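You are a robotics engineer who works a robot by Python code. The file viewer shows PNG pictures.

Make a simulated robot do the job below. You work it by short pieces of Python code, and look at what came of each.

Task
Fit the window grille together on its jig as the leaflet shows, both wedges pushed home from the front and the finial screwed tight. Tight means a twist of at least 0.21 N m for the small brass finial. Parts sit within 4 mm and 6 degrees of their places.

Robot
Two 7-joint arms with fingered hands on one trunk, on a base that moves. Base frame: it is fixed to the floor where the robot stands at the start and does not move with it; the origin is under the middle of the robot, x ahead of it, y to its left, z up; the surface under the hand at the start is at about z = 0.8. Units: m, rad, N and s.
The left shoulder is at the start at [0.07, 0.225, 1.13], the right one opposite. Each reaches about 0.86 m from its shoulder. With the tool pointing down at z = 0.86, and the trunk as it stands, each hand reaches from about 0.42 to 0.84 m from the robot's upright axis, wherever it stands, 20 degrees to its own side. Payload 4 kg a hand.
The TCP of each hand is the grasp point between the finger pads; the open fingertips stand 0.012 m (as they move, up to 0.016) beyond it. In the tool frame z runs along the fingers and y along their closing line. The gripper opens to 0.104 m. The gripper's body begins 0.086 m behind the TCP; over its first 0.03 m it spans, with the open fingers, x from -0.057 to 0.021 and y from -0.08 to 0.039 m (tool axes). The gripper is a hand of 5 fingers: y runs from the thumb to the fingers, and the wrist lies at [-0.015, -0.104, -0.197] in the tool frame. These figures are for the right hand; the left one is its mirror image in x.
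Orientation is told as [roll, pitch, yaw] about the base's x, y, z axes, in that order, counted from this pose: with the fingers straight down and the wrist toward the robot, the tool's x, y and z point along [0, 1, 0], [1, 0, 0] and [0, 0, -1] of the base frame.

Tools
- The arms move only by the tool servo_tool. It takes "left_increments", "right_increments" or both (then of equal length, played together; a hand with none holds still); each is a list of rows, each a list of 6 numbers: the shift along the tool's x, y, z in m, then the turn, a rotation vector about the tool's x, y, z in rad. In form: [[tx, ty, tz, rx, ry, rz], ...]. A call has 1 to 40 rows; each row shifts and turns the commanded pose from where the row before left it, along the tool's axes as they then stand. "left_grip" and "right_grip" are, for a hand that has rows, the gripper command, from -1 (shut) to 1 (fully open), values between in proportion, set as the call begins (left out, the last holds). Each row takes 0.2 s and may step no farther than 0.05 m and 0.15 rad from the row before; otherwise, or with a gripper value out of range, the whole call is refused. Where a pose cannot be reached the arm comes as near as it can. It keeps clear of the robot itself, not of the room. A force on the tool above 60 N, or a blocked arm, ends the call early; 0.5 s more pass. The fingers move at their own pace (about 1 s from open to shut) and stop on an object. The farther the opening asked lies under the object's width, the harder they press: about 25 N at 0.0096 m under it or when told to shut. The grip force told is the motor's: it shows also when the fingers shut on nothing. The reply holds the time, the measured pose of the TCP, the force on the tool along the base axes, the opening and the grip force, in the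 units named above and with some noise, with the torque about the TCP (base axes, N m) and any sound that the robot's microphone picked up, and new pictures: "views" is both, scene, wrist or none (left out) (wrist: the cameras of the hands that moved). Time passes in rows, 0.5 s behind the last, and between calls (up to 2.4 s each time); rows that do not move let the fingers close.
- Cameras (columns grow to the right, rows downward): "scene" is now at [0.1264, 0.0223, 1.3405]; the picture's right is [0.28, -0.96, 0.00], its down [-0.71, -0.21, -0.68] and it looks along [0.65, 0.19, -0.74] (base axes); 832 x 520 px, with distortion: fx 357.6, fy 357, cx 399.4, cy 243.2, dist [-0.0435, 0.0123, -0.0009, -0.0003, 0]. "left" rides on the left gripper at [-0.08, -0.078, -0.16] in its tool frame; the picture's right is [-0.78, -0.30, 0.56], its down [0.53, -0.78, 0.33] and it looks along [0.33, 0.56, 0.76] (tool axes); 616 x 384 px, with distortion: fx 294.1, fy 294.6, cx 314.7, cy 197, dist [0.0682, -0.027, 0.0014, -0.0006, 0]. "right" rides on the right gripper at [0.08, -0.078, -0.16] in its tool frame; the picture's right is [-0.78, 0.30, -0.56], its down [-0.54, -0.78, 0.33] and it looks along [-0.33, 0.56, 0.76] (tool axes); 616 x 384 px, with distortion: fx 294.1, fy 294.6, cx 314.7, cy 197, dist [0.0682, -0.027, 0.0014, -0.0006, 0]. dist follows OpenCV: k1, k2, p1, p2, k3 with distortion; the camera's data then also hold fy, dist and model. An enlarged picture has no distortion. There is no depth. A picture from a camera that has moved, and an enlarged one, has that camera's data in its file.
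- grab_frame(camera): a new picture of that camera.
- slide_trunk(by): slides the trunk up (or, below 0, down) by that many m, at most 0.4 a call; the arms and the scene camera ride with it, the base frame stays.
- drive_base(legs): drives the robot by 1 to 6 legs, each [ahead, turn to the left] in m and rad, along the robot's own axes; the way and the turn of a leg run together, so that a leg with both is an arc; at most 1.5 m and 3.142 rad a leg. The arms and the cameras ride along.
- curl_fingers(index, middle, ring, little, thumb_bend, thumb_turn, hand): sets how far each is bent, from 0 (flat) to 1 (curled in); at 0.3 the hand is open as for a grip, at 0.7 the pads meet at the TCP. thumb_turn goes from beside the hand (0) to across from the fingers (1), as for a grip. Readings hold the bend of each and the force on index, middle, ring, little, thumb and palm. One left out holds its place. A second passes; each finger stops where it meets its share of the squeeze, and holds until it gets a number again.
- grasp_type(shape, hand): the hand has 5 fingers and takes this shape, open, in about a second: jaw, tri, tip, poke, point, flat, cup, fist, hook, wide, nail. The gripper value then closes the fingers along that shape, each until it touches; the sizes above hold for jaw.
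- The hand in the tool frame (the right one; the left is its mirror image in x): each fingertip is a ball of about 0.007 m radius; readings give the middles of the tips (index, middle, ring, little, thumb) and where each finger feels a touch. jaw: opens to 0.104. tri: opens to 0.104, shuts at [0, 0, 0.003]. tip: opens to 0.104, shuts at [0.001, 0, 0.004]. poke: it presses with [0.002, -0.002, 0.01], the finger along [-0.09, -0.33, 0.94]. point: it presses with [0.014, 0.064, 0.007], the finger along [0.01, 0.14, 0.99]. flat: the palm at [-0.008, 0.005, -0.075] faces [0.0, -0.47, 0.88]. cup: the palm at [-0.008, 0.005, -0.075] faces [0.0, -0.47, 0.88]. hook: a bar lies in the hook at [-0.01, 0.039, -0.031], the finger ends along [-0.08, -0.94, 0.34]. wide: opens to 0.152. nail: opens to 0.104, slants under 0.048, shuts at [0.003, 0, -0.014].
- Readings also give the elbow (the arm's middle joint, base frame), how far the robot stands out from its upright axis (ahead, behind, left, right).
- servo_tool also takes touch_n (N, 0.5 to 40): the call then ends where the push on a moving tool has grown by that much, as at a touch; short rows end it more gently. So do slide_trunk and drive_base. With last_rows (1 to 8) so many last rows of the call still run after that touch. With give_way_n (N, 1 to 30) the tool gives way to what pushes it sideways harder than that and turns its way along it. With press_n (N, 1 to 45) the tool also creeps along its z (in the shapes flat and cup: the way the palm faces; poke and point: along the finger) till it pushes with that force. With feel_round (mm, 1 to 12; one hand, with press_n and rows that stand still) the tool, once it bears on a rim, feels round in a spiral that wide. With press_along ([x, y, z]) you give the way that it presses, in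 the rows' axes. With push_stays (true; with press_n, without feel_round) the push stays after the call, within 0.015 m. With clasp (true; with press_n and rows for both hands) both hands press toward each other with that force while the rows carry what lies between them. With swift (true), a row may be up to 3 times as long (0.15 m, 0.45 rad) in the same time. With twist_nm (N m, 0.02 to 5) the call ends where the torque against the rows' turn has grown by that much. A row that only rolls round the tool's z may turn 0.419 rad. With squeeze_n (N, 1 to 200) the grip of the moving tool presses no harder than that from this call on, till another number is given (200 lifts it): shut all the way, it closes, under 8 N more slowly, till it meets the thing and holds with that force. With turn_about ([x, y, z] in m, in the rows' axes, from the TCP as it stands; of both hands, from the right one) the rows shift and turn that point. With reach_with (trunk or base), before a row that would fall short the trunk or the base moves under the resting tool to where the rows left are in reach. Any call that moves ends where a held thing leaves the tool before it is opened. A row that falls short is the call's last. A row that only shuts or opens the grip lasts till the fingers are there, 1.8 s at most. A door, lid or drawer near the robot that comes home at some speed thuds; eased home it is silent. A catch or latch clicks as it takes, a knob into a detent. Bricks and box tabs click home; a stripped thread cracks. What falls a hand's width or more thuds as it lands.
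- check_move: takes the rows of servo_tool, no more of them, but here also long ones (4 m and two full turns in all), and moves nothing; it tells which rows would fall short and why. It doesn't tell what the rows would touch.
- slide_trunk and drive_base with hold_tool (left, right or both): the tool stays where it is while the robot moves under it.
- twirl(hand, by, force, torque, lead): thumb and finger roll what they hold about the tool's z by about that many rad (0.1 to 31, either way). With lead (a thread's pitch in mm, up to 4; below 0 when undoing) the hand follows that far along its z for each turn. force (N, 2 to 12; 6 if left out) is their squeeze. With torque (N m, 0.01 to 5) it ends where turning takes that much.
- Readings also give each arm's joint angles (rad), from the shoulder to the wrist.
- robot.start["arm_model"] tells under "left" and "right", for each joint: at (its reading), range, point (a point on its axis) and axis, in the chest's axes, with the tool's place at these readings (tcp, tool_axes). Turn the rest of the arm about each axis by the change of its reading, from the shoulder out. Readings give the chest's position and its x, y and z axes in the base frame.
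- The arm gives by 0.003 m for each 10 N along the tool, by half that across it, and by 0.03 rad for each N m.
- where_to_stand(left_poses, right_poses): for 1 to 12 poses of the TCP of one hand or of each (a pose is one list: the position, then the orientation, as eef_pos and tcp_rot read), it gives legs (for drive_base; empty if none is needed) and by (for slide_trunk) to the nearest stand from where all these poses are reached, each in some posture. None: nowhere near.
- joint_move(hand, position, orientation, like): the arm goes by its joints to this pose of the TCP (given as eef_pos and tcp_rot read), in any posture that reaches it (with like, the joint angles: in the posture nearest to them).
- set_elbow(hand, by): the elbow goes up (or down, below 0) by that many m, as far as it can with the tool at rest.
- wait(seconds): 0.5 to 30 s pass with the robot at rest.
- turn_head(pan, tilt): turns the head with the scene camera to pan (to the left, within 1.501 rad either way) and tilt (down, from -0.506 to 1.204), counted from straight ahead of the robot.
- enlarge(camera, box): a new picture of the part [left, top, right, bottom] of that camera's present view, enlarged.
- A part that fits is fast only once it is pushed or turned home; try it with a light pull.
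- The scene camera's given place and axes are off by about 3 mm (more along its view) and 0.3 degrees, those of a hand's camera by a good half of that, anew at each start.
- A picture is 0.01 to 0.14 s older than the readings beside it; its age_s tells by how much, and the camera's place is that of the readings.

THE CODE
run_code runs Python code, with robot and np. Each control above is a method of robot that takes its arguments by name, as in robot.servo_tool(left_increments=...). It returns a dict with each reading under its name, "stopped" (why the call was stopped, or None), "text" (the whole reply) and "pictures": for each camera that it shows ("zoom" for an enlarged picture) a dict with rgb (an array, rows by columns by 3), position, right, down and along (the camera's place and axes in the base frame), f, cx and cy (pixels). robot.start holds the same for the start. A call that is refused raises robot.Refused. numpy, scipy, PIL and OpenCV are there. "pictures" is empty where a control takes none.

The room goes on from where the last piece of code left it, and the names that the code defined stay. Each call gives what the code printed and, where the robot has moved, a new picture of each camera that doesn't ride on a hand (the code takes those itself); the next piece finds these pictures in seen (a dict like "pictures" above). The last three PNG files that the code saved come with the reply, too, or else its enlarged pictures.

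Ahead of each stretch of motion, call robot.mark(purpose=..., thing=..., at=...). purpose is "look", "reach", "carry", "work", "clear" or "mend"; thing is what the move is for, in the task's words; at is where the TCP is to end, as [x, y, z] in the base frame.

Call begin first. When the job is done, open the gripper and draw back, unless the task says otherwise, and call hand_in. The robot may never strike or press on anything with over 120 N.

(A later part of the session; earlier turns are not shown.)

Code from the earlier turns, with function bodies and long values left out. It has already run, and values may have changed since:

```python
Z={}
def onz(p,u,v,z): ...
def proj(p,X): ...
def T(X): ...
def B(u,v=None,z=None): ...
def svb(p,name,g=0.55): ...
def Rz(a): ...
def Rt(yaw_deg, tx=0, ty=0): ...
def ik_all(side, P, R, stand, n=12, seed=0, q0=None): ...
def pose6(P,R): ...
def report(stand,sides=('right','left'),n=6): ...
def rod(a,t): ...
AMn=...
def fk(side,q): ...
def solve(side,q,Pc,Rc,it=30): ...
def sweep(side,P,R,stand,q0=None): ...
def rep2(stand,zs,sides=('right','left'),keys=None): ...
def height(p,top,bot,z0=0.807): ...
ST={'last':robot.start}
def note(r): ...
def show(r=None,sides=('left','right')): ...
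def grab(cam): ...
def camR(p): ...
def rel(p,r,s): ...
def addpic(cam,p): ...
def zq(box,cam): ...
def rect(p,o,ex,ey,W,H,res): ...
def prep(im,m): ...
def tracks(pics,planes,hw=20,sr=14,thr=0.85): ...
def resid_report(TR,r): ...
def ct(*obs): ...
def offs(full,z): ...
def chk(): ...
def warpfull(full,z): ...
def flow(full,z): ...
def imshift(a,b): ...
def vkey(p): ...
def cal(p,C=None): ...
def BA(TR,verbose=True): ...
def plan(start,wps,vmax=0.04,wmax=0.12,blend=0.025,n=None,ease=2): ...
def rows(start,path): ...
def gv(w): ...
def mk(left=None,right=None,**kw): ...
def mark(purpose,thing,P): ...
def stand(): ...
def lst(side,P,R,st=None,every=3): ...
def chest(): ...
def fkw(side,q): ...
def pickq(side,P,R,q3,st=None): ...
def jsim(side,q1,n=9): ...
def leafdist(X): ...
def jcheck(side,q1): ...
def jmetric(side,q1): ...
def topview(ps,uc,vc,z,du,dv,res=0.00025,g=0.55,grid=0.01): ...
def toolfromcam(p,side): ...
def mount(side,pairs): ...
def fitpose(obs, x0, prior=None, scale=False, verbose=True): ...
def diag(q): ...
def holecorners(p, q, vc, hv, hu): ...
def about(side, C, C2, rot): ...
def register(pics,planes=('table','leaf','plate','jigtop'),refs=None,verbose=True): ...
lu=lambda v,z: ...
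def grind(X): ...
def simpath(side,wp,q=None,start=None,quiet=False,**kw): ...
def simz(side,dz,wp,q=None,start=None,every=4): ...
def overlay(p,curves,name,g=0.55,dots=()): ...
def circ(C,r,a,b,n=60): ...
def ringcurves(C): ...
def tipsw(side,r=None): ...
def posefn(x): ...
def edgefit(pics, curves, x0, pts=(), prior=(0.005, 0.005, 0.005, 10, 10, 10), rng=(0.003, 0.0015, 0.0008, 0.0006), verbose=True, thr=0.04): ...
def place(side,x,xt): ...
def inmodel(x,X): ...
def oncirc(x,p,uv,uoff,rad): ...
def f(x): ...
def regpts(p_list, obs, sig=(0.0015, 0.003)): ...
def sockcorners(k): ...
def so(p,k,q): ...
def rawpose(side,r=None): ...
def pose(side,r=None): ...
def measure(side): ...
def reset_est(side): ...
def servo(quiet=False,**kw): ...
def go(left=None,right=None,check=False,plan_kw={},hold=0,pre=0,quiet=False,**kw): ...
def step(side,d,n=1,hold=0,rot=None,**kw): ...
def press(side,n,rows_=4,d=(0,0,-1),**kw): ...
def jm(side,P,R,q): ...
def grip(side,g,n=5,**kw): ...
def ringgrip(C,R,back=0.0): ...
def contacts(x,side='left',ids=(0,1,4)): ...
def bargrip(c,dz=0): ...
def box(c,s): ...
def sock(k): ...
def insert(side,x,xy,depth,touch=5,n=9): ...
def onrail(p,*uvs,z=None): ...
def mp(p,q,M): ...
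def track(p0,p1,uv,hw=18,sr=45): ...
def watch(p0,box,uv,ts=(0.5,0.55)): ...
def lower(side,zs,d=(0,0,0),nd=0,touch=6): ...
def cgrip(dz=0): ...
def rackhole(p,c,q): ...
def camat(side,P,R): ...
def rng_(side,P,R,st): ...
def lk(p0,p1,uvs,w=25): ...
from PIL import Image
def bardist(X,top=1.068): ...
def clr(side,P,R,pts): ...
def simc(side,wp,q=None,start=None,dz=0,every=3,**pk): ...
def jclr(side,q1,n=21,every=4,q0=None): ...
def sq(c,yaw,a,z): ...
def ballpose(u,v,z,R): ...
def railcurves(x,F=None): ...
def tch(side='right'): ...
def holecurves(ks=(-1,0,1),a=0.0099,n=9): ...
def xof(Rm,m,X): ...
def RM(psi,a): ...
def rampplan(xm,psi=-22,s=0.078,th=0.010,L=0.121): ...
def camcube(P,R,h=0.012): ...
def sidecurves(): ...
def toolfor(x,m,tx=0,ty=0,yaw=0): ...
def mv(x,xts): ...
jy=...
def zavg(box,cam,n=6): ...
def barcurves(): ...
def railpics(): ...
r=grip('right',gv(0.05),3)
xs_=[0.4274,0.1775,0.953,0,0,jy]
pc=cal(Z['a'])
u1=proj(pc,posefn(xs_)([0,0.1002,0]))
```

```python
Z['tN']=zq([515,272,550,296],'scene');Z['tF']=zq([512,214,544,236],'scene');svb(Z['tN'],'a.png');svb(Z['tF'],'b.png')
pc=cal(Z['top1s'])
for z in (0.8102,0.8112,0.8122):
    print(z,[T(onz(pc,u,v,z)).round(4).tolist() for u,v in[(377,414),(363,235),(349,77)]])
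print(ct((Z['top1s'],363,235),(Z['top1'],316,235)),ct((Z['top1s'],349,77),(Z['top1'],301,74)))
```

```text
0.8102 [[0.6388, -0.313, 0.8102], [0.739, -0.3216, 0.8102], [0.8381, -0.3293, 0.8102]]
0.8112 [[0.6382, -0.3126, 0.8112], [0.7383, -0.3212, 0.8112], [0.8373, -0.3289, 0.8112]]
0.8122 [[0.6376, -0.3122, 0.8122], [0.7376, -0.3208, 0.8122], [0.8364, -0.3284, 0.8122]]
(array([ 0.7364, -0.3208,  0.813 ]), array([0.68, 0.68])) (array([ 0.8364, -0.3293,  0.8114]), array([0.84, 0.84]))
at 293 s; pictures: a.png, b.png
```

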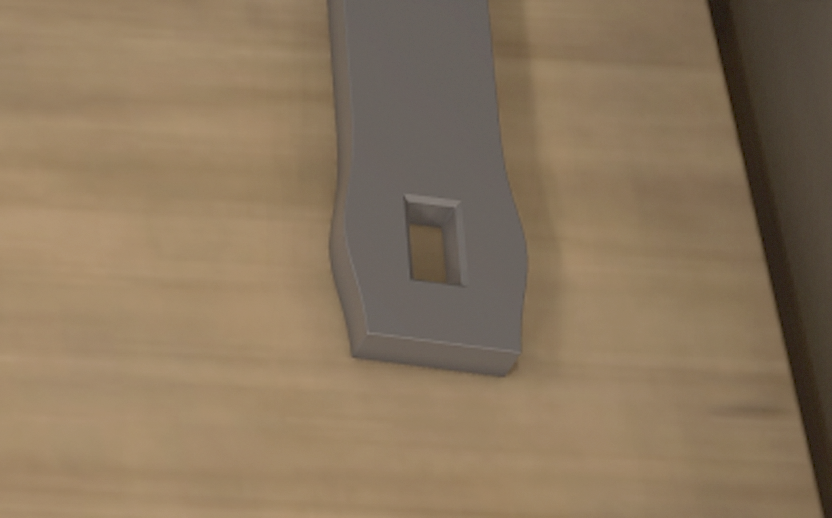

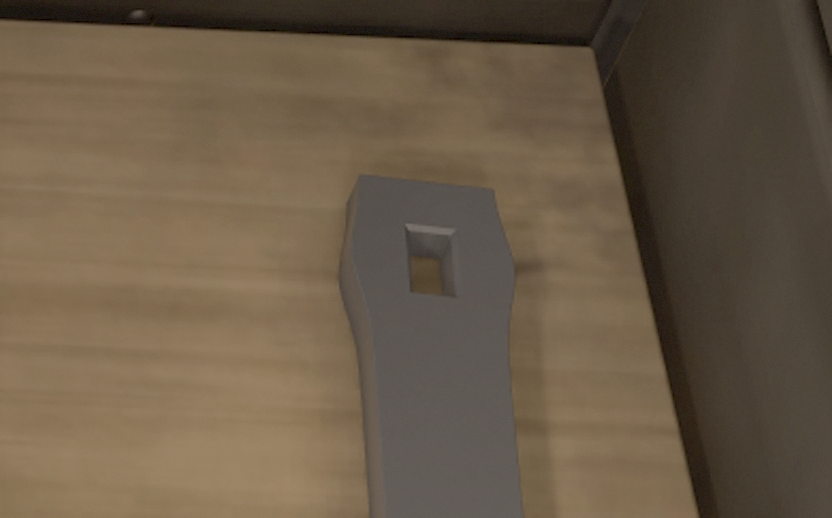

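```python
pc=cal(Z['tN'])
b1=T(onz(pc,353,356,0.8012));b2=T(onz(pc,506,376,0.8012));print(b1,b2)
for z in (0.8092,0.8102,0.8112,0.8122): print(z,T(onz(pc,369,332,z))-b1,T(onz(pc,521,352,z))-b2)
sn=np.array([T(onz(pc,u,v,0.8112)) for u,v in[(403,194),(461,200),(469,287),(411,279)]]);print(sn.mean(0),np.linalg.norm(sn-np.roll(sn,1,0),axis=1))
sf=np.array([T(onz(cal(Z['tF']),u,v,0.8112)) for u,v in[(405,224),(456,229),(460,297),(410,291)]]);print(sf.mean(0),np.linalg.norm(sf-np.roll(sf,1,0),axis=1))
SN=sn.mean(0)[:2];SF=sf.mean(0)[:2];print(np.linalg.norm(SN-SF))
FIN=np.array([0.626,-0.135]);W1=np.array([0.405,-0.025]);W2=np.array([0.375,-0.292])
from scipy.interpolate import CubicSpline
def dragsim(wps,L=0.177,verbose=True):
    W=np.vstack([SN,wps]);s=np.r_[0,np.cumsum(np.linalg.norm(np.diff(W,axis=0),axis=1))];cs=CubicSpline(s,W,bc_type='natural');pts=cs(np.linspace(0,s[-1],300))
    d=(SN-SF)/np.linalg.norm(SN-SF);tr=SN-L*d;o=[]
    for p in pts:
        d=(p-tr)/np.linalg.norm(p-tr);tr=p-L*d;a_,b_=p+0.021*d,p-0.221*d
        def sd(X): t=np.clip((X-a_)@(b_-a_)/0.242**2,0,1);return np.linalg.norm(a_+t*(b_-a_)-X)-0.017
        o.append([sd(FIN)-0.012,sd(W1)-0.025,sd(W2)-0.025,b_[1]+0.378-0.017])
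    if verbose: print('clear fin,w1,w2,wall',np.min(o,0).round(3),'yaw',-np.degrees(np.arctan2(d[0],d[1])).round(1),'right end',b_.round(3),'centre',(p-0.1*d).round(3),'len',s[-1].round(3))
    return pts
for wps in ([(0.52,-0.285),(0.47,-0.21),(0.49,-0.11),(0.575,0.0)],[(0.50,-0.285),(0.45,-0.21),(0.48,-0.11),(0.575,0.0)],[(0.54,-0.285),(0.485,-0.20),(0.50,-0.10),(0.565,0.01)]):
    for L in (0.15,0.177,0.21): dragsim(wps,L)
```

```text
[ 0.6186 -0.2977  0.8012] [ 0.6163 -0.3257  0.8012]
0.8092 [ 0.0008 -0.0007  0.008 ] [ 0.0008 -0.0003  0.008 ]
0.8102 [ 0.0003 -0.0003  0.009 ] [0.0003 0.0001 0.009 ]
0.8112 [-0.0003  0.      0.01  ] [-0.0003  0.0005  0.01  ]
0.8122 [-0.0009  0.0004  0.011 ] [-0.0009  0.0009  0.011 ]
[ 0.6389 -0.3131  0.8112] [0.0184 0.0108 0.0188 0.0106]
[ 0.8381 -0.3292  0.8112] [0.0182 0.0106 0.0185 0.0103]
0.199849173223805
clear fin,w1,w2,wall [0.046 0.057 0.062 0.03 ] yaw -10.4 right end [ 0.535 -0.217] centre [ 0.557 -0.098] len 0.453
clear fin,w1,w2,wall [0.027 0.056 0.062 0.03 ] yaw -2.3 right end [ 0.566 -0.221] centre [ 0.571 -0.1  ] len 0.453
clear fin,w1,w2,wall [0.006 0.055 0.061 0.03 ] yaw 6.7 right end [ 0.601 -0.219] centre [ 0.587 -0.099] len 0.453
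clear fin,w1,w2,wall [0.054 0.051 0.044 0.03 ] yaw -14.2 right end [ 0.521 -0.214] centre [ 0.55  -0.097] len 0.482
clear fin,w1,w2,wall [0.035 0.049 0.044 0.03 ] yaw -5.8 right end [ 0.553 -0.22 ] centre [ 0.565 -0.099] len 0.482
clear fin,w1,w2,wall [0.013 0.048 0.043 0.03 ] yaw 3.6 right end [ 0.589 -0.221] centre [ 0.581 -0.1  ] len 0.482
clear fin,w1,w2,wall [0.044 0.06  0.079 0.03 ] yaw -5.0 right end [ 0.546 -0.21 ] centre [ 0.556 -0.09 ] len 0.433
clear fin,w1,w2,wall [0.026 0.058 0.078 0.03 ] yaw 2.3 right end [ 0.574 -0.211] centre [ 0.569 -0.09 ] len 0.433
clear fin,w1,w2,wall [0.005 0.057 0.078 0.03 ] yaw 10.4 right end [ 0.605 -0.207] centre [ 0.583 -0.088] len 0.433
at 293 s; pictures: none, as the robot has not moved
```

```python
wps=[(0.50,-0.29),(0.447,-0.21),(0.468,-0.11),(0.555,0.012)]
for L in (0.15,0.177,0.21): pts=dragsim(wps,L)
HANDP=np.array([[-0.058,0.02,-0.04],[-0.058,0.03,-0.08],[-0.058,-0.02,-0.06],[-0.05,0.041,-0.05],[0.02,0.041,-0.05],[-0.05,-0.05,-0.129],[-0.058,0.0,-0.129]])
def handwall(P,R): return min(T(P+R@k)[1] for k in HANDP)+0.378
for yw,tx,ty in [(-10,0,-18),(0,0,-15),(-25,0,-18),(-25,-5,-20)]:
    Rp=Rt(yw,tx,ty);Pa=ballpose(*SN,0.845,Rp)[0];print(yw,tx,ty,'hand-wall',handwall(Pa,Rp).round(3))
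    o=sweep('right',Pa,Rp,stand());o.sort(key=lambda x:x[1][2])
    for m,q,e in o:
        if -0.6<q[2]<0.5: print('    m%.2f'%m,q.round(2),e.round(3))
```

```text
clear fin,w1,w2,wall [0.069 0.039 0.041 0.03 ] yaw -11.3 right end [ 0.512 -0.205] centre [ 0.535 -0.086] len 0.489
clear fin,w1,w2,wall [0.051 0.037 0.041 0.03 ] yaw -3.6 right end [ 0.541 -0.209] centre [ 0.549 -0.088] len 0.489
clear fin,w1,w2,wall [0.028 0.036 0.04  0.03 ] yaw 5.2 right end [ 0.575 -0.208] centre [ 0.564 -0.088] len 0.489
-10 0 -18 hand-wall 0.018
    m1.01 [ 0.21  0.61 -0.49  1.15 -0.07 -0.88  0.91] [ 0.284 -0.35   1.179]
    m0.96 [ 0.18  0.56 -0.39  1.15 -0.11 -0.88  0.83] [ 0.276 -0.339  1.17 ]
    m0.91 [ 0.16  0.51 -0.28  1.15 -0.15 -0.87  0.75] [ 0.268 -0.327  1.161]
    m0.85 [ 0.15  0.45 -0.18  1.15 -0.19 -0.86  0.67] [ 0.261 -0.313  1.152]
    m0.79 [ 0.14  0.39 -0.08  1.15 -0.23 -0.84  0.59] [ 0.255 -0.298  1.145]
    m0.73 [ 0.14  0.33  0.02  1.15 -0.27 -0.83  0.5 ] [ 0.251 -0.282  1.138]
    m0.67 [ 0.14  0.27  0.12  1.15 -0.31 -0.81  0.42] [ 0.248 -0.264  1.133]
    m0.61 [ 0.15  0.21  0.22  1.15 -0.34 -0.79  0.33] [ 0.246 -0.246  1.129]
    m0.55 [ 0.17  0.15  0.31  1.15 -0.38 -0.77  0.24] [ 0.246 -0.228  1.127]
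    m0.49 [ 0.19  0.09  0.41  1.15 -0.41 -0.74  0.15] [ 0.248 -0.21   1.126]
0 0 -15 hand-wall 0.018
    m1.12 [ 0.2   0.72 -0.6   1.18  0.07 -0.71  0.84] [ 0.285 -0.379  1.199]
    m1.08 [ 0.17  0.68 -0.49  1.18  0.05 -0.71  0.76] [ 0.276 -0.371  1.188]
    m1.03 [ 0.14  0.63 -0.39  1.18  0.04 -0.71  0.67] [ 0.267 -0.361  1.178]
    m0.97 [ 0.12  0.57 -0.28  1.18  0.02 -0.71  0.57] [ 0.259 -0.349  1.169]
    m0.92 [ 0.1   0.52 -0.18  1.18  0.   -0.71  0.48] [ 0.252 -0.336  1.16 ]
    m0.86 [ 0.09  0.46 -0.09  1.18 -0.01 -0.71  0.38] [ 0.247 -0.322  1.151]
    m0.80 [ 0.09  0.4   0.01  1.18 -0.03 -0.71  0.29] [ 0.242 -0.306  1.144]
    m0.74 [ 0.09  0.34  0.1   1.18 -0.05 -0.71  0.19] [ 0.239 -0.29   1.137]
    m0.68 [ 0.1   0.28  0.19  1.18 -0.07 -0.71  0.09] [ 0.237 -0.272  1.132]
    m0.62 [ 0.12  0.22  0.28  1.18 -0.08 -0.7  -0.01] [ 0.237 -0.254  1.128]
    m0.56 [ 0.14  0.16  0.38  1.18 -0.1  -0.7  -0.11] [ 0.238 -0.236  1.126]
    m0.51 [ 0.16  0.1   0.47  1.18 -0.11 -0.69 -0.21] [ 0.241 -0.219  1.125]
-25 0 -18 hand-wall 0.017
    m0.95 [ 0.31  0.59 -0.59  1.07 -0.06 -1.06  1.15] [ 0.308 -0.334  1.183]
    m0.94 [ 0.28  0.54 -0.48  1.07 -0.12 -1.05  1.08] [ 0.3   -0.325  1.174]
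    m0.89 [ 0.26  0.49 -0.38  1.07 -0.18 -1.05  1.02] [ 0.292 -0.314  1.165]
    m0.84 [ 0.24  0.44 -0.27  1.07 -0.24 -1.03  0.95] [ 0.285 -0.302  1.157]
    m0.79 [ 0.22  0.39 -0.17  1.07 -0.3  -1.02  0.89] [ 0.279 -0.288  1.15 ]
    m0.73 [ 0.22  0.33 -0.07  1.07 -0.36 -1.    0.82] [ 0.274 -0.274  1.144]
    m0.67 [ 0.22  0.27  0.04  1.07 -0.43 -0.97  0.75] [ 0.27  -0.258  1.139]
    m0.62 [ 0.22  0.21  0.14  1.07 -0.49 -0.95  0.68] [ 0.268 -0.241  1.135]
    m0.56 [ 0.23  0.16  0.24  1.07 -0.55 -0.92  0.62] [ 0.267 -0.224  1.133]
    m0.50 [ 0.25  0.1   0.34  1.07 -0.61 -0.88  0.55] [ 0.267 -0.207  1.132]
    m0.45 [ 0.27  0.05  0.44  1.07 -0.66 -0.85  0.49] [ 0.269 -0.19   1.133]
-25 -5 -20 hand-wall 0.021
    m0.93 [ 0.27  0.53 -0.52  1.08 -0.25 -1.07  1.19] [ 0.296 -0.321  1.17 ]
    m0.88 [ 0.24  0.48 -0.41  1.08 -0.31 -1.06  1.13] [ 0.287 -0.311  1.161]
    m0.83 [ 0.22  0.43 -0.31  1.08 -0.37 -1.04  1.06] [ 0.279 -0.299  1.154]
    m0.77 [ 0.21  0.37 -0.2   1.08 -0.43 -1.01  1.  ] [ 0.273 -0.285  1.147]
    m0.72 [ 0.2   0.32 -0.1   1.08 -0.5  -0.99  0.94] [ 0.267 -0.271  1.141]
    m0.66 [ 0.19  0.26 -0.    1.08 -0.56 -0.95  0.87] [ 0.262 -0.255  1.136]
    m0.60 [ 0.2   0.2   0.1   1.08 -0.62 -0.92  0.81] [ 0.259 -0.239  1.132]
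    m0.55 [ 0.2   0.14  0.2   1.08 -0.68 -0.88  0.75] [ 0.257 -0.222  1.13 ]
    m0.49 [ 0.22  0.09  0.3   1.08 -0.74 -0.84  0.68] [ 0.257 -0.205  1.129]
    m0.43 [ 0.24  0.03  0.4   1.08 -0.8  -0.8   0.62] [ 0.258 -0.188  1.129]
at 293 s; pictures: none, as the robot has not moved
```

```python
def simk(side,path,q=None,q2min=0.21,every=4,dz=0):
    c,Rc=chest();c=c+[0,0,dz];q=np.array(ST['last'][side+'_joint angles']) if q is None else q;rg=AMn[side]['rg'];o=[]
    for i,(P,R) in enumerate(path):
        q,J,pts=solve(side,q,Rc.T@(P-c),Rc.T@R)
        if q is None: print('fail',i,T(P));return
        lim=q2min-max(0,q[0]-0.2)*0.7
        for k in range(12):
            if q[1]>=lim-0.005: break
            n=np.linalg.svd(J)[2][-1];n=n*np.sign(n[1])
            if abs(n[1])<0.05: break
            q2_,J2,p2=solve(side,q+n*min(0.1,(lim-q[1])/n[1]),Rc.T@(P-c),Rc.T@R)
            if q2_ is None: break
            q,J,pts=q2_,J2,p2
        pw=c+pts@Rc.T;mg=np.minimum(q-rg[:,0],rg[:,1]-q);d=clr(side,P,R,pw);o.append(list(d)+[mg.min(),handwall(P,R)])
        if every and (i%every==0 or i==len(path)-1): print('  ',T(P).round(3),'cam %.3f wrist %.3f fore %.3f wall %.3f'%d,'m %.2f j%d'%(mg.min(),mg.argmin()+1),'elb',T(pw[3]).round(2),q[:3].round(2))
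    print(' min cam,wrist,fore,wall,margin,handwall',np.min(o,0).round(3),'n',len(path),'q',q.round(2))
    return q
def dragpath(pts,ori,n,z=0.8148,ease=2):
    w=np.minimum(np.minimum((np.arange(n)+1)/(ease+1),(n-np.arange(n))/(ease+1)),1);f=np.cumsum(w)/w.sum()
    from scipy.interpolate import PchipInterpolator
    ori=np.array(ori,float);O=PchipInterpolator(ori[:,0],ori[:,1:])
    s=np.r_[0,np.cumsum(np.linalg.norm(np.diff(pts,axis=0),axis=1))];s/=s[-1]
    return [ballpose(np.interp(x,s,pts[:,0]),np.interp(x,s,pts[:,1]),z,Rt(*O(x))) for x in f]
Rp=Rt(-22,0,-15);Pa=ballpose(*SN,0.845,Rp)[0];print(handwall(Pa,Rp))
m,qa,e=pickq('right',Pa,Rp,0.15);print(qa.round(2),e)
for ori in ([(0,-22,0,-15),(0.3,-40,5,-12),(0.5,-40,8,-3),(0.75,-25,5,10),(1,-15,0,14)],[(0,-22,0,-15),(0.3,-25,10,-12),(0.5,-25,12,-3),(0.75,-20,8,10),(1,-15,3,14)]):
    simk('right',dragpath(pts,ori,32),q=qa)
```

```text
0.013965031885740498
[ 0.18  0.23  0.15  1.11 -0.39 -0.89  0.62] [ 0.2583 -0.2508  1.1337]
   [ 0.633 -0.314  0.819] cam 0.268 wrist 0.288 fore 0.246 wall 0.051 m 0.62 j2 elb [ 0.27 -0.24  1.14] [0.22 0.22 0.14]
   [ 0.572 -0.314  0.819] cam 0.253 wrist 0.268 fore 0.250 wall 0.041 m 0.61 j2 elb [ 0.22 -0.25  1.12] [0.07 0.21 0.11]
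   [ 0.509 -0.297  0.819] cam 0.224 wrist 0.245 fore 0.243 wall 0.027 m 0.61 j2 elb [ 0.17 -0.27  1.12] [-0.1   0.21  0.06]
   [ 0.462 -0.252  0.819] cam 0.179 wrist 0.215 fore 0.214 wall 0.018 m 0.61 j2 elb [ 0.13 -0.28  1.13] [-0.23  0.21 -0.04]
   [ 0.445 -0.189  0.818] cam 0.130 wrist 0.179 fore 0.178 wall 0.016 m 0.61 j2 elb [ 0.11 -0.28  1.13] [-0.27  0.21 -0.17]
   [ 0.461 -0.126  0.818] cam 0.083 wrist 0.149 fore 0.148 wall 0.021 m 0.61 j2 elb [ 0.12 -0.27  1.13] [-0.23  0.21 -0.29]
   [ 0.493 -0.069  0.818] cam 0.043 wrist 0.111 fore 0.111 wall 0.033 m 0.61 j2 elb [ 0.16 -0.26  1.12] [-0.12  0.21 -0.4 ]
   [ 0.533 -0.016  0.818] cam 0.018 wrist 0.070 fore 0.069 wall 0.051 m 0.61 j2 elb [ 0.21 -0.24  1.12] [ 0.05  0.21 -0.56]
   [0.554 0.009 0.818] cam 0.023 wrist 0.049 fore 0.048 wall 0.062 m 0.61 j2 elb [ 0.24 -0.23  1.13] [ 0.16  0.21 -0.67]
 min cam,wrist,fore,wall,margin,handwall [0.018 0.049 0.048 0.015 0.607 0.01 ] n 32 q [ 0.16  0.21 -0.67  1.22 -0.37 -0.83  1.54]
   [ 0.633 -0.314  0.819] cam 0.268 wrist 0.290 fore 0.247 wall 0.049 m 0.63 j2 elb [ 0.27 -0.25  1.14] [0.22 0.22 0.14]
   [ 0.573 -0.314  0.819] cam 0.249 wrist 0.283 fore 0.261 wall 0.039 m 0.61 j2 elb [ 0.22 -0.26  1.12] [0.05 0.21 0.17]
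   [ 0.51  -0.297  0.819] cam 0.221 wrist 0.268 fore 0.264 wall 0.024 m 0.61 j2 elb [ 0.16 -0.27  1.12] [-0.12  0.21  0.13]
   [ 0.463 -0.252  0.819] cam 0.180 wrist 0.238 fore 0.237 wall 0.015 m 0.61 j2 elb [ 0.12 -0.28  1.13] [-0.25  0.21  0.03]
   [ 0.445 -0.19   0.818] cam 0.135 wrist 0.201 fore 0.200 wall 0.013 m 0.61 j2 elb [ 0.11 -0.28  1.13] [-0.28  0.21 -0.09]
   [ 0.461 -0.126  0.818] cam 0.092 wrist 0.164 fore 0.163 wall 0.020 m 0.61 j2 elb [ 0.12 -0.28  1.13] [-0.24  0.21 -0.22]
   [ 0.494 -0.069  0.818] cam 0.050 wrist 0.119 fore 0.118 wall 0.033 m 0.61 j2 elb [ 0.16 -0.26  1.12] [-0.11  0.21 -0.36]
   [ 0.533 -0.016  0.818] cam 0.027 wrist 0.074 fore 0.073 wall 0.051 m 0.61 j2 elb [ 0.21 -0.24  1.12] [ 0.06  0.21 -0.53]
   [0.555 0.009 0.818] cam 0.033 wrist 0.053 fore 0.052 wall 0.063 m 0.61 j2 elb [ 0.25 -0.23  1.13] [ 0.17  0.21 -0.65]
 min cam,wrist,fore,wall,margin,handwall [0.027 0.053 0.052 0.013 0.608 0.011] n 32 q [ 0.17  0.21 -0.65  1.22 -0.28 -0.84  1.46]
at 293 s; pictures: none, as the robot has not moved
```

```python
Rp=Rt(-14,0,-19);Pa=ballpose(*SN,0.86,Rp)[0];print(handwall(Pa,Rp))
m,qa,e=pickq('right',Pa,Rp,0.2);print(qa.round(2),e)
P,R=pose('right')
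wp=[(P+[0,0,0.11],R),(B(0.455,0.13,1.12),Rt(0,0,0)),(B(0.50,0.03,1.10),Rt(-5,0,-5))]
pl=plan((P,R),wp,vmax=0.035,blend=0.012,ease=2)
for p,r_ in pl: print(T(p).round(3),end=' ')
q1=simk('right',pl,every=3)
jclr('right',qa,q0=q1,every=2)
```

```text
0.018642880807698603
[ 0.16  0.2   0.2   1.19 -0.4  -0.88  0.4 ] [ 0.2478 -0.2436  1.1295]
[0.429 0.176 0.992] [0.429 0.176 1.013] [0.429 0.176 1.044] [0.429 0.176 1.075] [0.436 0.164 1.098] [0.449 0.141 1.113] [0.462 0.114 1.117] [0.475 0.086 1.111] [0.487 0.058 1.106] [0.496 0.039 1.102] [0.5  0.03 1.1 ]    [0.429 0.176 0.992] cam 0.101 wrist -0.017 fore 0.090 wall 0.135 m 0.38 j6 elb [ 0.3  -0.16  1.15] [ 0.44  0.07 -1.19]
   [0.429 0.176 1.075] cam 0.170 wrist 0.057 fore 0.123 wall 0.151 m 0.16 j6 elb [ 0.32 -0.14  1.16] [ 0.51  0.03 -1.13]
   [0.462 0.114 1.117] cam 0.192 wrist 0.098 fore 0.148 wall 0.122 m 0.01 j6 elb [ 0.35 -0.17  1.17] [ 0.57  0.14 -1.03]
   [0.496 0.039 1.102] cam 0.168 wrist 0.096 fore 0.165 wall 0.062 m 0.03 j6 elb [ 0.35 -0.23  1.18] [ 0.53  0.31 -0.95]
   [0.5  0.03 1.1 ] cam 0.166 wrist 0.099 fore 0.167 wall 0.054 m 0.04 j6 elb [ 0.35 -0.24  1.18] [ 0.52  0.34 -0.94]
 min cam,wrist,fore,wall,margin,handwall [ 0.101 -0.017  0.09   0.054  0.006  0.352] n 11 q [ 0.52  0.34 -0.94  2.05 -0.03 -1.97  1.2 ]
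   [0.5  0.03 1.1 ] cam 0.166 wrist 0.099 fore 0.167 wall 0.054 z [-0.01 -0.09 -1.  ]
   [0.538 0.023 1.092] cam 0.164 wrist 0.111 fore 0.159 wall 0.055 z [ 0.01 -0.07 -1.  ]
   [0.575 0.007 1.081] cam 0.160 wrist 0.131 fore 0.155 wall 0.055 z [ 0.02 -0.06 -1.  ]
   [ 0.609 -0.018  1.066] cam 0.159 wrist 0.151 fore 0.155 wall 0.055 z [ 0.03 -0.06 -1.  ]
   [ 0.637 -0.049  1.047] cam 0.161 wrist 0.166 fore 0.159 wall 0.055 z [ 0.04 -0.08 -1.  ]
   [ 0.659 -0.087  1.024] cam 0.167 wrist 0.180 fore 0.167 wall 0.055 z [ 0.04 -0.11 -0.99]
   [ 0.674 -0.13   0.998] cam 0.178 wrist 0.194 fore 0.179 wall 0.054 z [ 0.03 -0.14 -0.99]
   [ 0.679 -0.176  0.968] cam 0.194 wrist 0.214 fore 0.195 wall 0.053 z [ 0.02 -0.18 -0.98]
   [ 0.675 -0.223  0.935] cam 0.215 wrist 0.236 fore 0.213 wall 0.053 z [-0.01 -0.23 -0.97]
   [ 0.661 -0.271  0.9  ] cam 0.237 wrist 0.262 fore 0.231 wall 0.051 z [-0.04 -0.27 -0.96]
   [ 0.637 -0.317  0.864] cam 0.258 wrist 0.289 fore 0.250 wall 0.050 z [-0.08 -0.32 -0.95]
 min [0.159 0.099 0.155 0.05 ]
at 293 s; pictures: none, as the robot has not moved
```

```python
wp=[(P+[0,0,0.06],R),(P+[0,0,0.105],Rt(1,-3,2)),(B(0.445,0.17,1.10),Rt(0,-5,0))]
pl=plan((P,R),wp,vmax=0.03,blend=0.008,ease=2);q1=simk('right',pl,every=0)
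def jhand(side,q0,q1,pts_,n=25):
    d=[]
    for f in np.linspace(0,1,n):
        p,R,_=fkw(side,q0+(q1-q0)*f);d.append([min(bardist(p+R@k) for k in pts_),min(leafdist(p+R@k) for k in pts_),handwall(p,R)])
    print('hand: bars, leaflet, wall',np.min(d,0).round(3))
PK=np.vstack([HANDP,[[0.002,0,0.012],[0.006,-0.055,-0.04],[-0.04,-0.008,-0.055]]])
jhand('right',q1,qa,PK);jclr('right',qa,q0=q1,every=0)
mark('clear','middle rail',wp[-1][0])
r=go(right=wp,plan_kw=dict(vmax=0.03,blend=0.008,ease=2))
Z['a']=grab('right');overlay(Z['a'],railcurves(xs_),'a.png')
jhand('right',np.array(r['right_joint angles']),qa,PK);jclr('right',qa,every=0)
```

```text
min cam,wrist,fore,wall,margin,handwall [ 0.1   -0.018  0.089  0.134  0.068  0.489] n 7 q [ 0.57  0.01 -1.16  1.84 -0.21 -1.94  1.32]
hand: bars, leaflet, wall [0.017 0.051 0.016]
 min [0.122 0.074 0.089 0.05 ]
t 294.7 stopped None chest [0.03, 0.0076, 1.4447]
  right T [0.4438 0.1683 1.0994] yaw,ru,rv [-0.03  0.11 -4.93] F [ 0.4 -0.8  0.1] M [-0.03 -0.02 -0.01] w 0.0497 gf 0.1 elb [ 0.325 -0.133  1.165]
    q [0.536, 0.007, -1.131, 1.852, -0.251, -1.93, 1.281] ff [0.0, 0.0, 0.1, 0.0, 0.0, 0.1]
  > right joints allow a turn about the tool's z of: [0.175, -4.712]
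    est right [0.4444 0.1695 1.0999]
hand: bars, leaflet, wall [0.017 0.052 0.016]
 min [0.116 0.073 0.087 0.05 ]
at 295 s; pictures: scene, a.png
```

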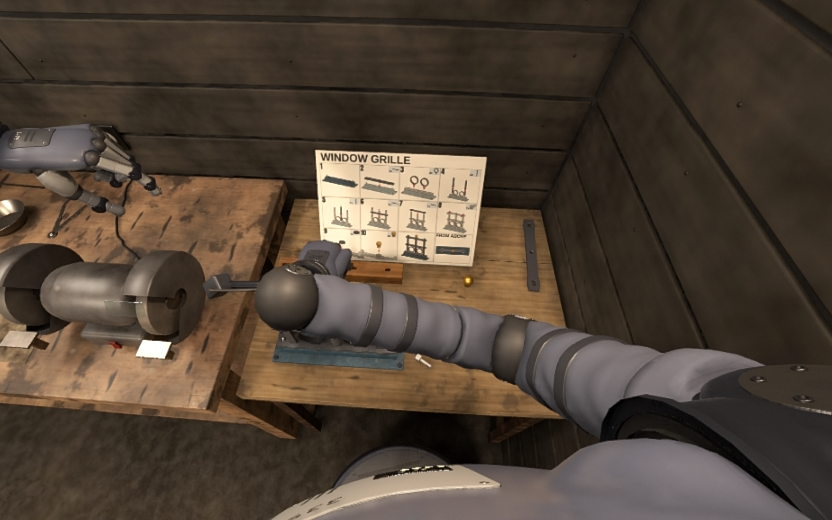

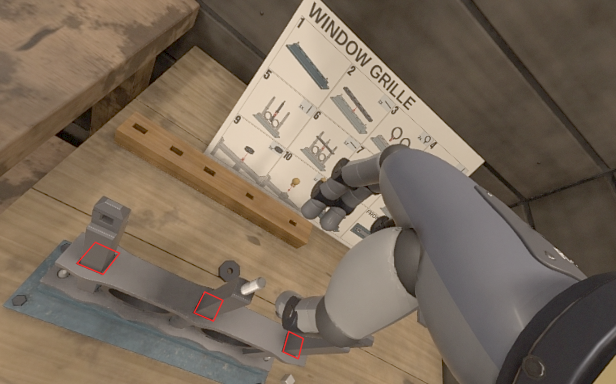

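```python
Z['w1']=zq([205,255,253,285],'right');Z['ten1']=zq([72,188,152,250],'right');Z['stud1']=zq([215,270,279,310],'right')
Pa=ballpose(SN[0],SN[1]+0.012,0.865,Rp)[0]
m,qa,e=pickq('right',Pa,Rp,0.2);jhand('right',np.array(ST['last']['right_joint angles']),qa,PK);jclr('right',qa,every=0)
mark('reach','top rail',ballpose(*SN,0.815,Rp)[0])
r=note(robot.grasp_type(shape='poke',hand='right'))
r=jm('right',Pa,Rp,qa)
Z['a']=grab('right');pc=cal(Z['a']);uv=proj(pc,B(*SN,0.8112));print(uv)
Z['za']=zq([uv[0]-64,uv[1]-45,uv[0]+64,uv[1]+35],'right')
overlay(Z['za'],[B(*sn[[0,1,2,3,0]].T).T if False else np.array([B(*s_) for s_ in sn[[0,1,2,3,0]]])],'a.png');svb(Z['a'],'b.png')
im=np.hstack([overlay(Z['w1'],[],None),overlay(Z['ten1'],[],None)]);Image.fromarray(im).save('c.png')
```

```text
hand: bars, leaflet, wall [0.017 0.055 0.028]
 min [0.118 0.074 0.088 0.055]
t 299.1 stopped None chest [0.0299, 0.0078, 1.4443]
  right T [ 0.6391 -0.3025  0.8692] yaw,ru,rv [-13.98 -19.02   0.12] F [-0.1  0.2 -0.7] M [0.02 0.   0.04] w 0.0 gf 0.1 elb [ 0.25  -0.239  1.132]
    q [0.166, 0.182, 0.192, 1.216, -0.412, -0.908, 0.401] ff [0.0, 0.1, 0.0, 0.0, 0.0, 0.0]
[261.1059 259.6686]
at 299 s; pictures: scene, a.png, b.png, c.png
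```

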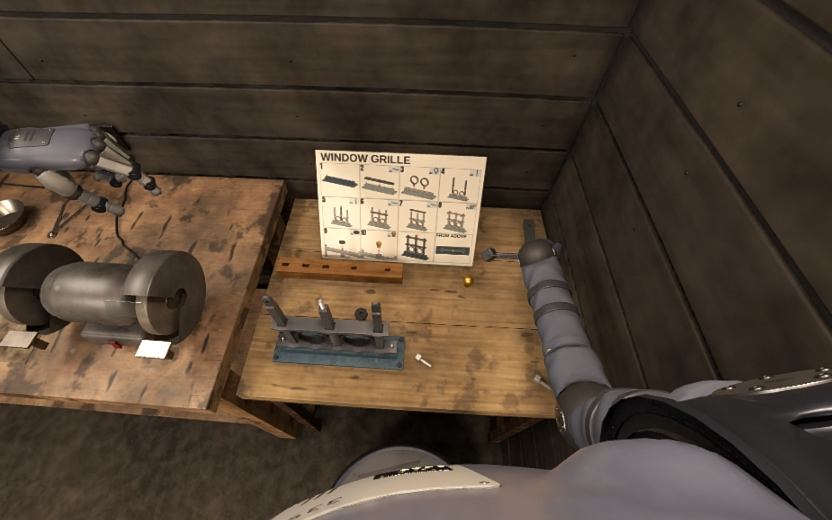

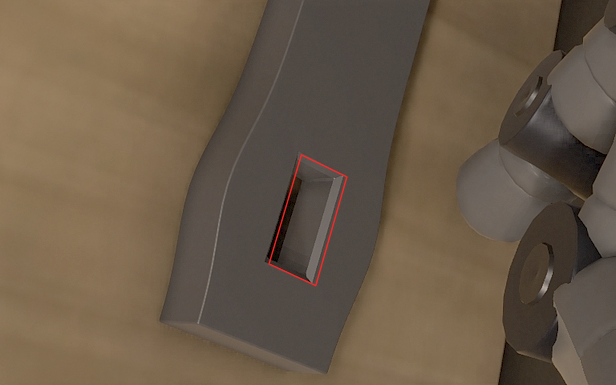

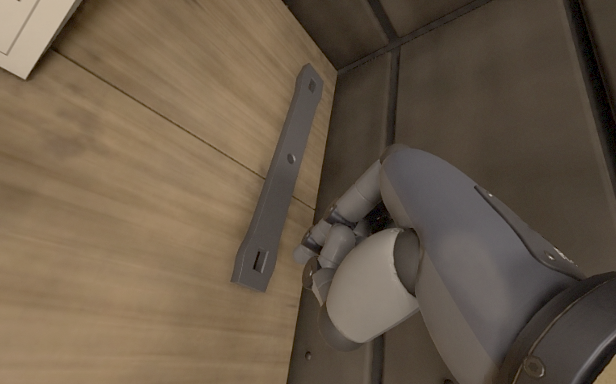

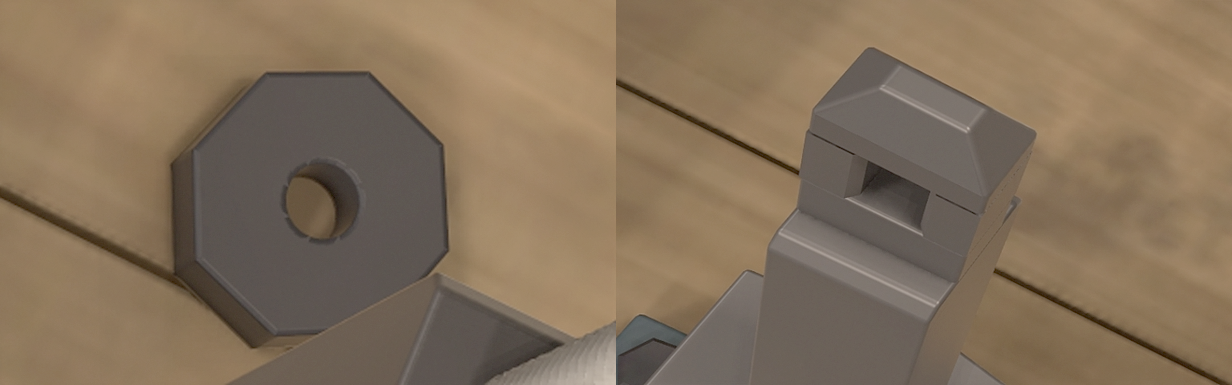

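```python
w=ballpose(SN[0]-0.002,SN[1]+0.0004,0.8185,Rp)
r=go(right=[(w[0]+[0,0,0.012],Rp),w],plan_kw=dict(vmax=0.014,blend=0.005,ease=3))
r=press('right',4,4);tch();print(T(tipsw('right'))[0]);
if r.get('right_touch'): print(T(pose('right')[0]+pose('right')[1]@np.array(r['right_touch'][0])))
Z['za']=zq([250,200,378,280],'right');svb(Z['za'],'a.png')
```

```text
t 301.0 stopped None chest [0.0291, 0.0082, 1.4448]
  right T [ 0.6366 -0.3131  0.8237] yaw,ru,rv [-13.98 -19.02   0.12] F [-0.2 -0.5 -0.4] M [ 0.    0.   -0.01] w 0.0 gf 0.1 elb [ 0.26  -0.245  1.134]
    q [0.199, 0.223, 0.133, 1.0, -0.449, -0.761, 0.539] ff [0.0, 0.0, 0.0, 0.1, 0.1, 0.0]
  > right joints allow a turn about the tool's z of: [0.873, -1.396]
    est right [ 0.6367 -0.3135  0.8232]
t 302.2 stopped None chest [0.0288, 0.0089, 1.4451]
  right T [ 0.6374 -0.3137  0.8166] yaw,ru,rv [-14.   -19.14   0.06] F [-0.7  0.5  3.1] M [-0.01  0.03 -0.03] w 0.0 gf 0.1 elb [ 0.264 -0.244  1.137]
    q [0.211, 0.222, 0.133, 0.967, -0.464, -0.738, 0.553] ff [3.2, 0.1, 0.0, 0.0, 0.0, 0.2]
  > right joints allow a turn about the tool's z of: [0.873, -1.396]
    est right [ 0.6371 -0.3135  0.8172]
   tips [[0.0019, -0.0009, 0.0031], [-0.0095, -0.0026, -0.046], [-0.0246, -0.0075, -0.0554], [0.0058, -0.0025, -0.0409]] 
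   touch [[0.0021, -0.0015, 0.0067], None, None, None, None]
[ 0.6367 -0.3127  0.813 ]
[ 0.6356 -0.3133  0.8102]
at 302 s; pictures: scene, a.png
```

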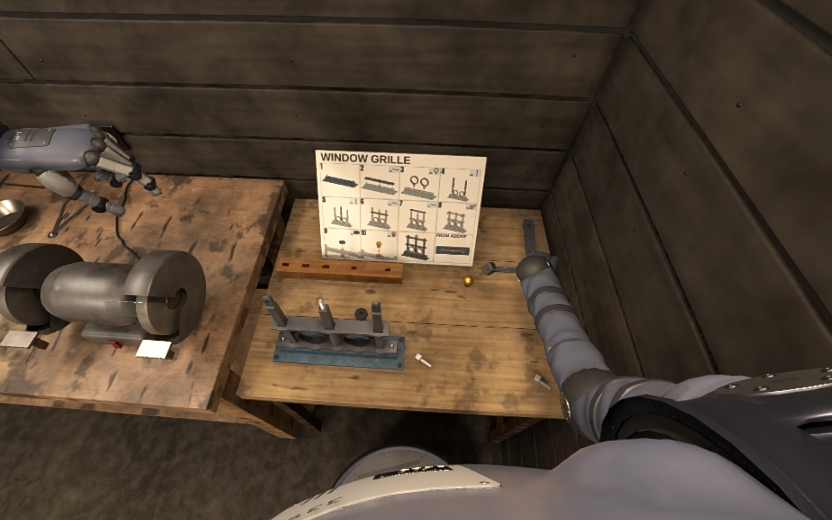

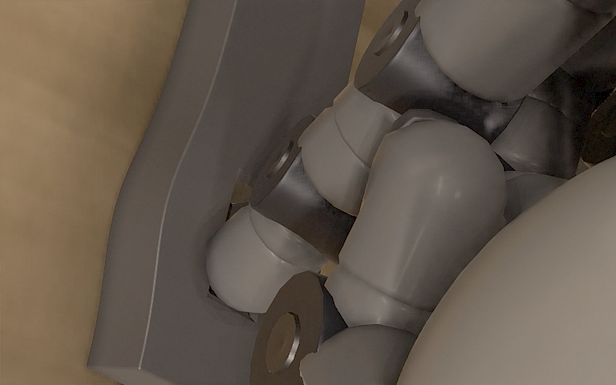

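```python
ori=[(0,-14,0,-19),(0.3,-28,8,-13),(0.5,-30,10,-3),(0.75,-22,7,10),(1,-15,3,14)]
full=dragpath(pts,ori,200,z=0.813,ease=0)
def sub(full,i0,i1,n,ease=2):
    w=np.minimum(np.minimum((np.arange(n)+1)/(ease+1),(n-np.arange(n))/(ease+1)),1);f=np.cumsum(w)/w.sum()
    return [full[int(round(i0+(i1-i0)*x))] for x in f]
p1=sub(full,0,120,20);simk('right',p1,every=0)
st=ballpose(*SN,0.813,Rp)
mark('carry','top rail',full[-1][0])
rw=rows(st,p1);print(robot.check_move(right_increments=rw)['text'][:200])
r=servo(right_increments=rw,press_n=5,press_along=[float(x) for x in Rp.T@[0,0,-1]]);tch();print(T(tipsw('right'))[0],T(p1[-1][0]))
svb(grab('right'),'a.png')
```

```text
min cam,wrist,fore,wall,margin,handwall [0.108 0.175 0.174 0.015 0.607 0.015] n 20 q [-0.27  0.21 -0.18  1.61 -0.28 -1.02  1.16]
every row is in reach
right fingertips at the last pose, as now bent (base frame): [[0.472, -0.03, 0.812], [0.474, -0.045, 0.861], [0.468, -0.06, 0.869], [0.465, -0.073, 0.875], [0.477, -0.03, 0.856]]
t 306.7 stopped None chest [0.0292, 0.0086, 1.4451]
  right T [ 0.4484 -0.15    0.8112] yaw,ru,rv [-28.21   3.11   9.07] F [0.8 0.5 0.1] M [-0.02  0.01 -0.02] w 0.0 gf 0.0 elb [ 0.079 -0.165  1.126]
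    q [-0.267, -0.164, 0.188, 1.587, -0.393, -0.873, 0.726] ff [0.4, 0.1, 0.0, 0.1, 0.0, 0.0]
  > right joints allow a turn about the tool's z of: [0.0, -1.222]
    est right [ 0.4487 -0.1503  0.8113]
   tips [[0.0019, 0.0002, 0.0024], [-0.0095, -0.0026, -0.046], [-0.0246, -0.0075, -0.0554], [0.0058, -0.0025, -0.0409]] 
   touch None
[ 0.4492 -0.1481  0.8089] [ 0.4508 -0.1547  0.8164]
at 307 s; pictures: scene, a.png
```

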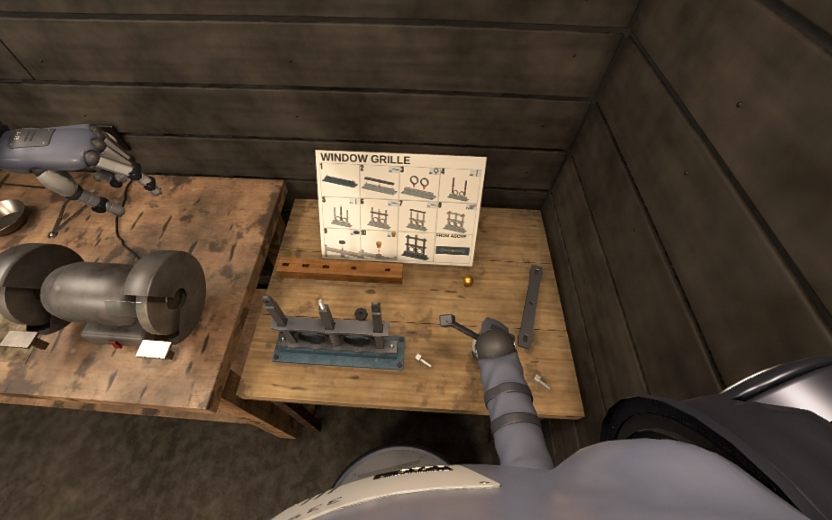

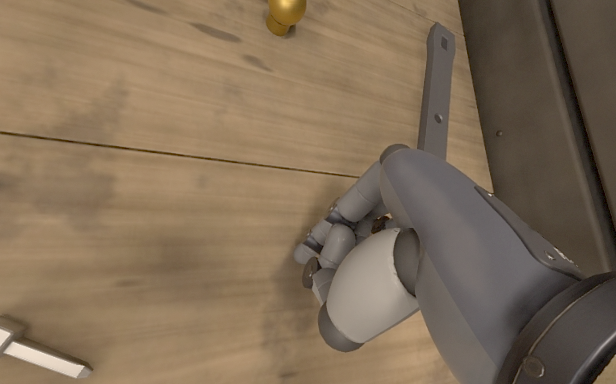

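```python
Z['t2']=zq([470,255,590,360],'scene');Z['t2r']=zq([380,15,500,165],'right')
Z['tN']=zq([507,326,547,352],'scene');Z['tF']=zq([517,260,557,286],'scene')
svb(Z['t2'],'a.png');svb(Z['tN'],'b.png');svb(Z['t2r'],'c.png')
Z['wd1']=zq([0,300,112,384],'right');Z['wd2s']=zq([522,368,562,394],'scene');Z['wd1s']=zq([403,347,443,373],'scene')
```

```text
at 307 s; pictures: a.png, b.png, c.png
```

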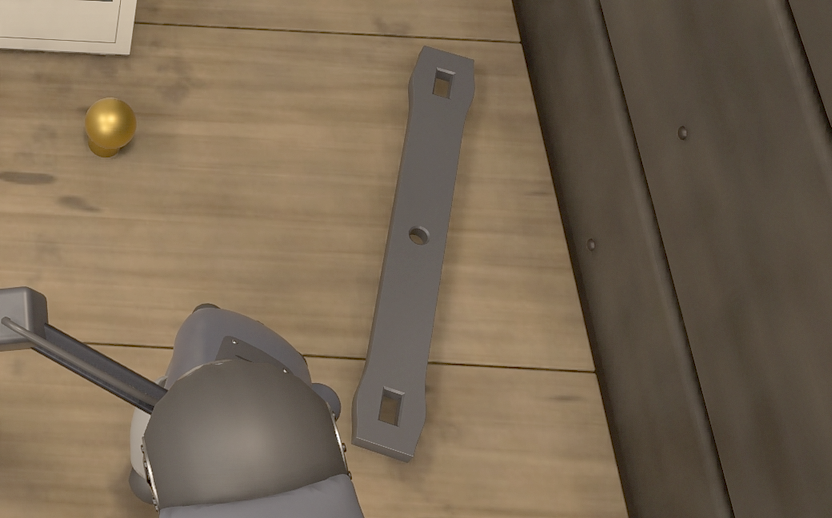

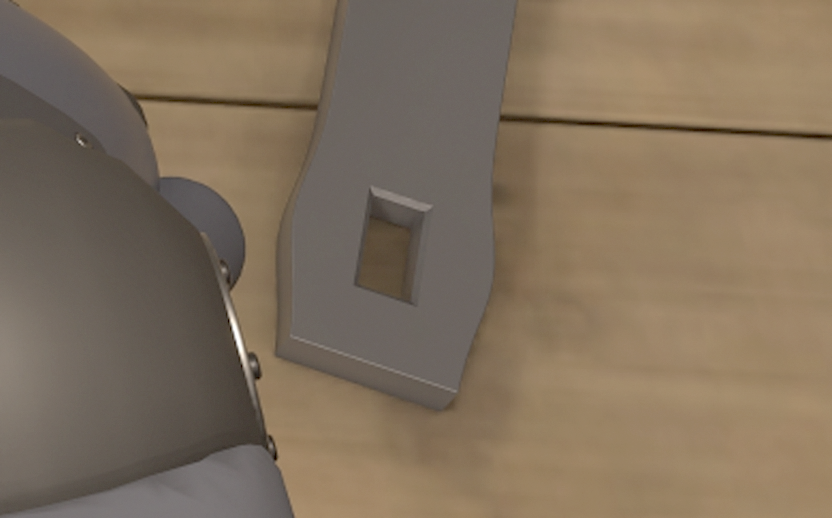

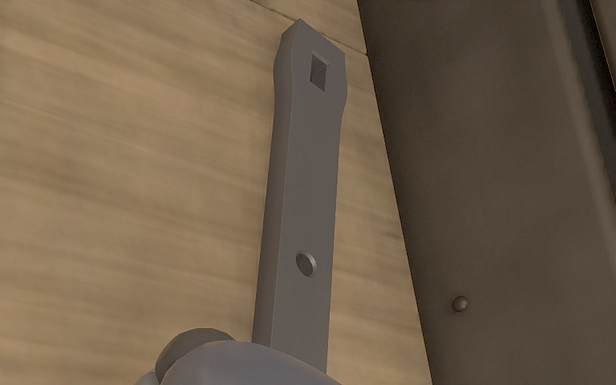

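```python
sa,sb=0.0053,0.0092
def topcurves(x):
    F=posefn(x);o=[F(np.array([[i*sa,k*0.1+j*sb,0] for i,j in[(1,1),(1,-1),(-1,-1),(-1,1),(1,1)]])) for k in(-1,1)]
    t=np.linspace(0,2*np.pi,25);o.append(F(np.c_[0.0053*np.cos(t),0.0053*np.sin(t),0*t]))
    return o+[F(np.array([[sx*0.014,-0.07,0],[sx*0.014,0.07,0]])) for sx in(-1,1)]
obs=[(Z['tN'],371,185,(-sa,-0.1+sb,0)),(Z['tN'],433,206,(sa,-0.1+sb,0)),(Z['tN'],416,305,(sa,-0.1-sb,0)),(Z['tN'],354,285,(-sa,-0.1-sb,0)),
     (Z['t2'],419,235,(0,0,0)),(Z['t2'],443,84,(0,0.1,0)),(Z['t2r'],307,263,(0,0,0)),(Z['t2r'],319,72,(0,0.1,0))]
xT,F=fitpose(obs,[0.58,-0.29,0.8110,0,0,-104],prior=[0.05,0.05,0.0005,0.2,0.2,30]);print(F([0,-0.121,0]),F([0,0.121,0]))
fb=T(onz(cal(Z['t2']),104,146,0.8012));print('finial base',fb,ct((Z['t2'],110,123),(Z['fin1'],305,185)))
```

```text
pose [   0.5767   -0.2971    0.8122   -0.168     0.378  -106.3243] sd [0.0003 0.0002 0.0004 0.2813 0.2933 0.0587]
 res mm [0.22 0.1  0.22 0.13 0.14 0.64 0.4  0.07]
[ 0.4606 -0.2631  0.8129] [ 0.6928 -0.3311  0.8115]
finial base [ 0.6255 -0.1348  0.8012] (array([ 0.6248, -0.1345,  0.8275]), array([0.64, 0.64]))
at 307 s; pictures: none, as the robot has not moved
```

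```python
xT[2]=0.8110;xT[3:5]=0
for s in (0.0,0.03,0.045):
    Pg,Rg=toolfor(xT,[0,s,0.0015],tx=-1.5);print('s',s,T(Pg),'handwall',round(handwall(Pg,Rg),3))
    for dz in (0,-0.05,-0.10):
        st_=list(stand());st_[3]+=dz
        o=sweep('right',Pg,Rg,st_,q0=[0.5,0.2,0.1,0.8,-1.2,-0.9,1.5]);o.sort(key=lambda x:x[1][2])
        o=[x for x in o if x[2][1]>-0.28 and x[2][2]<1.25]
        if o:
            m,q,e=max(o,key=lambda x:x[0]);print('   dz',dz,'m%.2f'%m,q.round(2),e.round(3),len(o))
        else: print('   dz',dz,'none')
print(AMn['right']['rg'])
```

```text
s 0.0 [ 0.5767 -0.2971  0.8125] handwall 0.037
   dz 0 m0.56 [ 0.42  0.18  0.04  0.69 -0.45 -1.45  2.14] [ 0.322 -0.212  1.157] 39
   dz -0.05 m0.44 [ 0.36  0.03  0.37  1.   -0.75 -1.54  1.89] [ 0.295 -0.175  1.094] 30
   dz -0.1 m0.35 [ 0.36 -0.05  0.47  1.21 -0.87 -1.63  1.72] [ 0.287 -0.151  1.043] 30
s 0.03 [ 0.6055 -0.3055  0.8125] handwall 0.029
   dz 0 m0.35 [ 0.63  0.11  0.53  0.38 -0.96 -1.25  2.1 ] [ 0.372 -0.183  1.191] 47
   dz -0.05 m0.49 [ 0.47  0.09  0.36  0.82 -0.74 -1.5   1.93] [ 0.329 -0.183  1.111] 32
   dz -0.1 m0.41 [ 0.45  0.01  0.47  1.06 -0.86 -1.59  1.75] [ 0.317 -0.161  1.056] 31
s 0.045 [ 0.6199 -0.3097  0.8125] handwall 0.025
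   dz 0 none
   dz -0.05 m0.52 [ 0.52  0.15  0.26  0.71 -0.65 -1.49  1.98] [ 0.348 -0.197  1.123] 37
   dz -0.1 m0.43 [ 0.5   0.03  0.47  0.98 -0.85 -1.57  1.77] [ 0.333 -0.166  1.064] 30
[[-1.1519  2.9671]
 [-0.4014  2.5656]
 [-2.5656  2.5656]
 [ 0.0349  2.5133]
 [-2.8623  2.8623]
 [-2.0071  2.0071]
 [-3.002   3.002 ]]
at 307 s; pictures: none, as the robot has not moved
```

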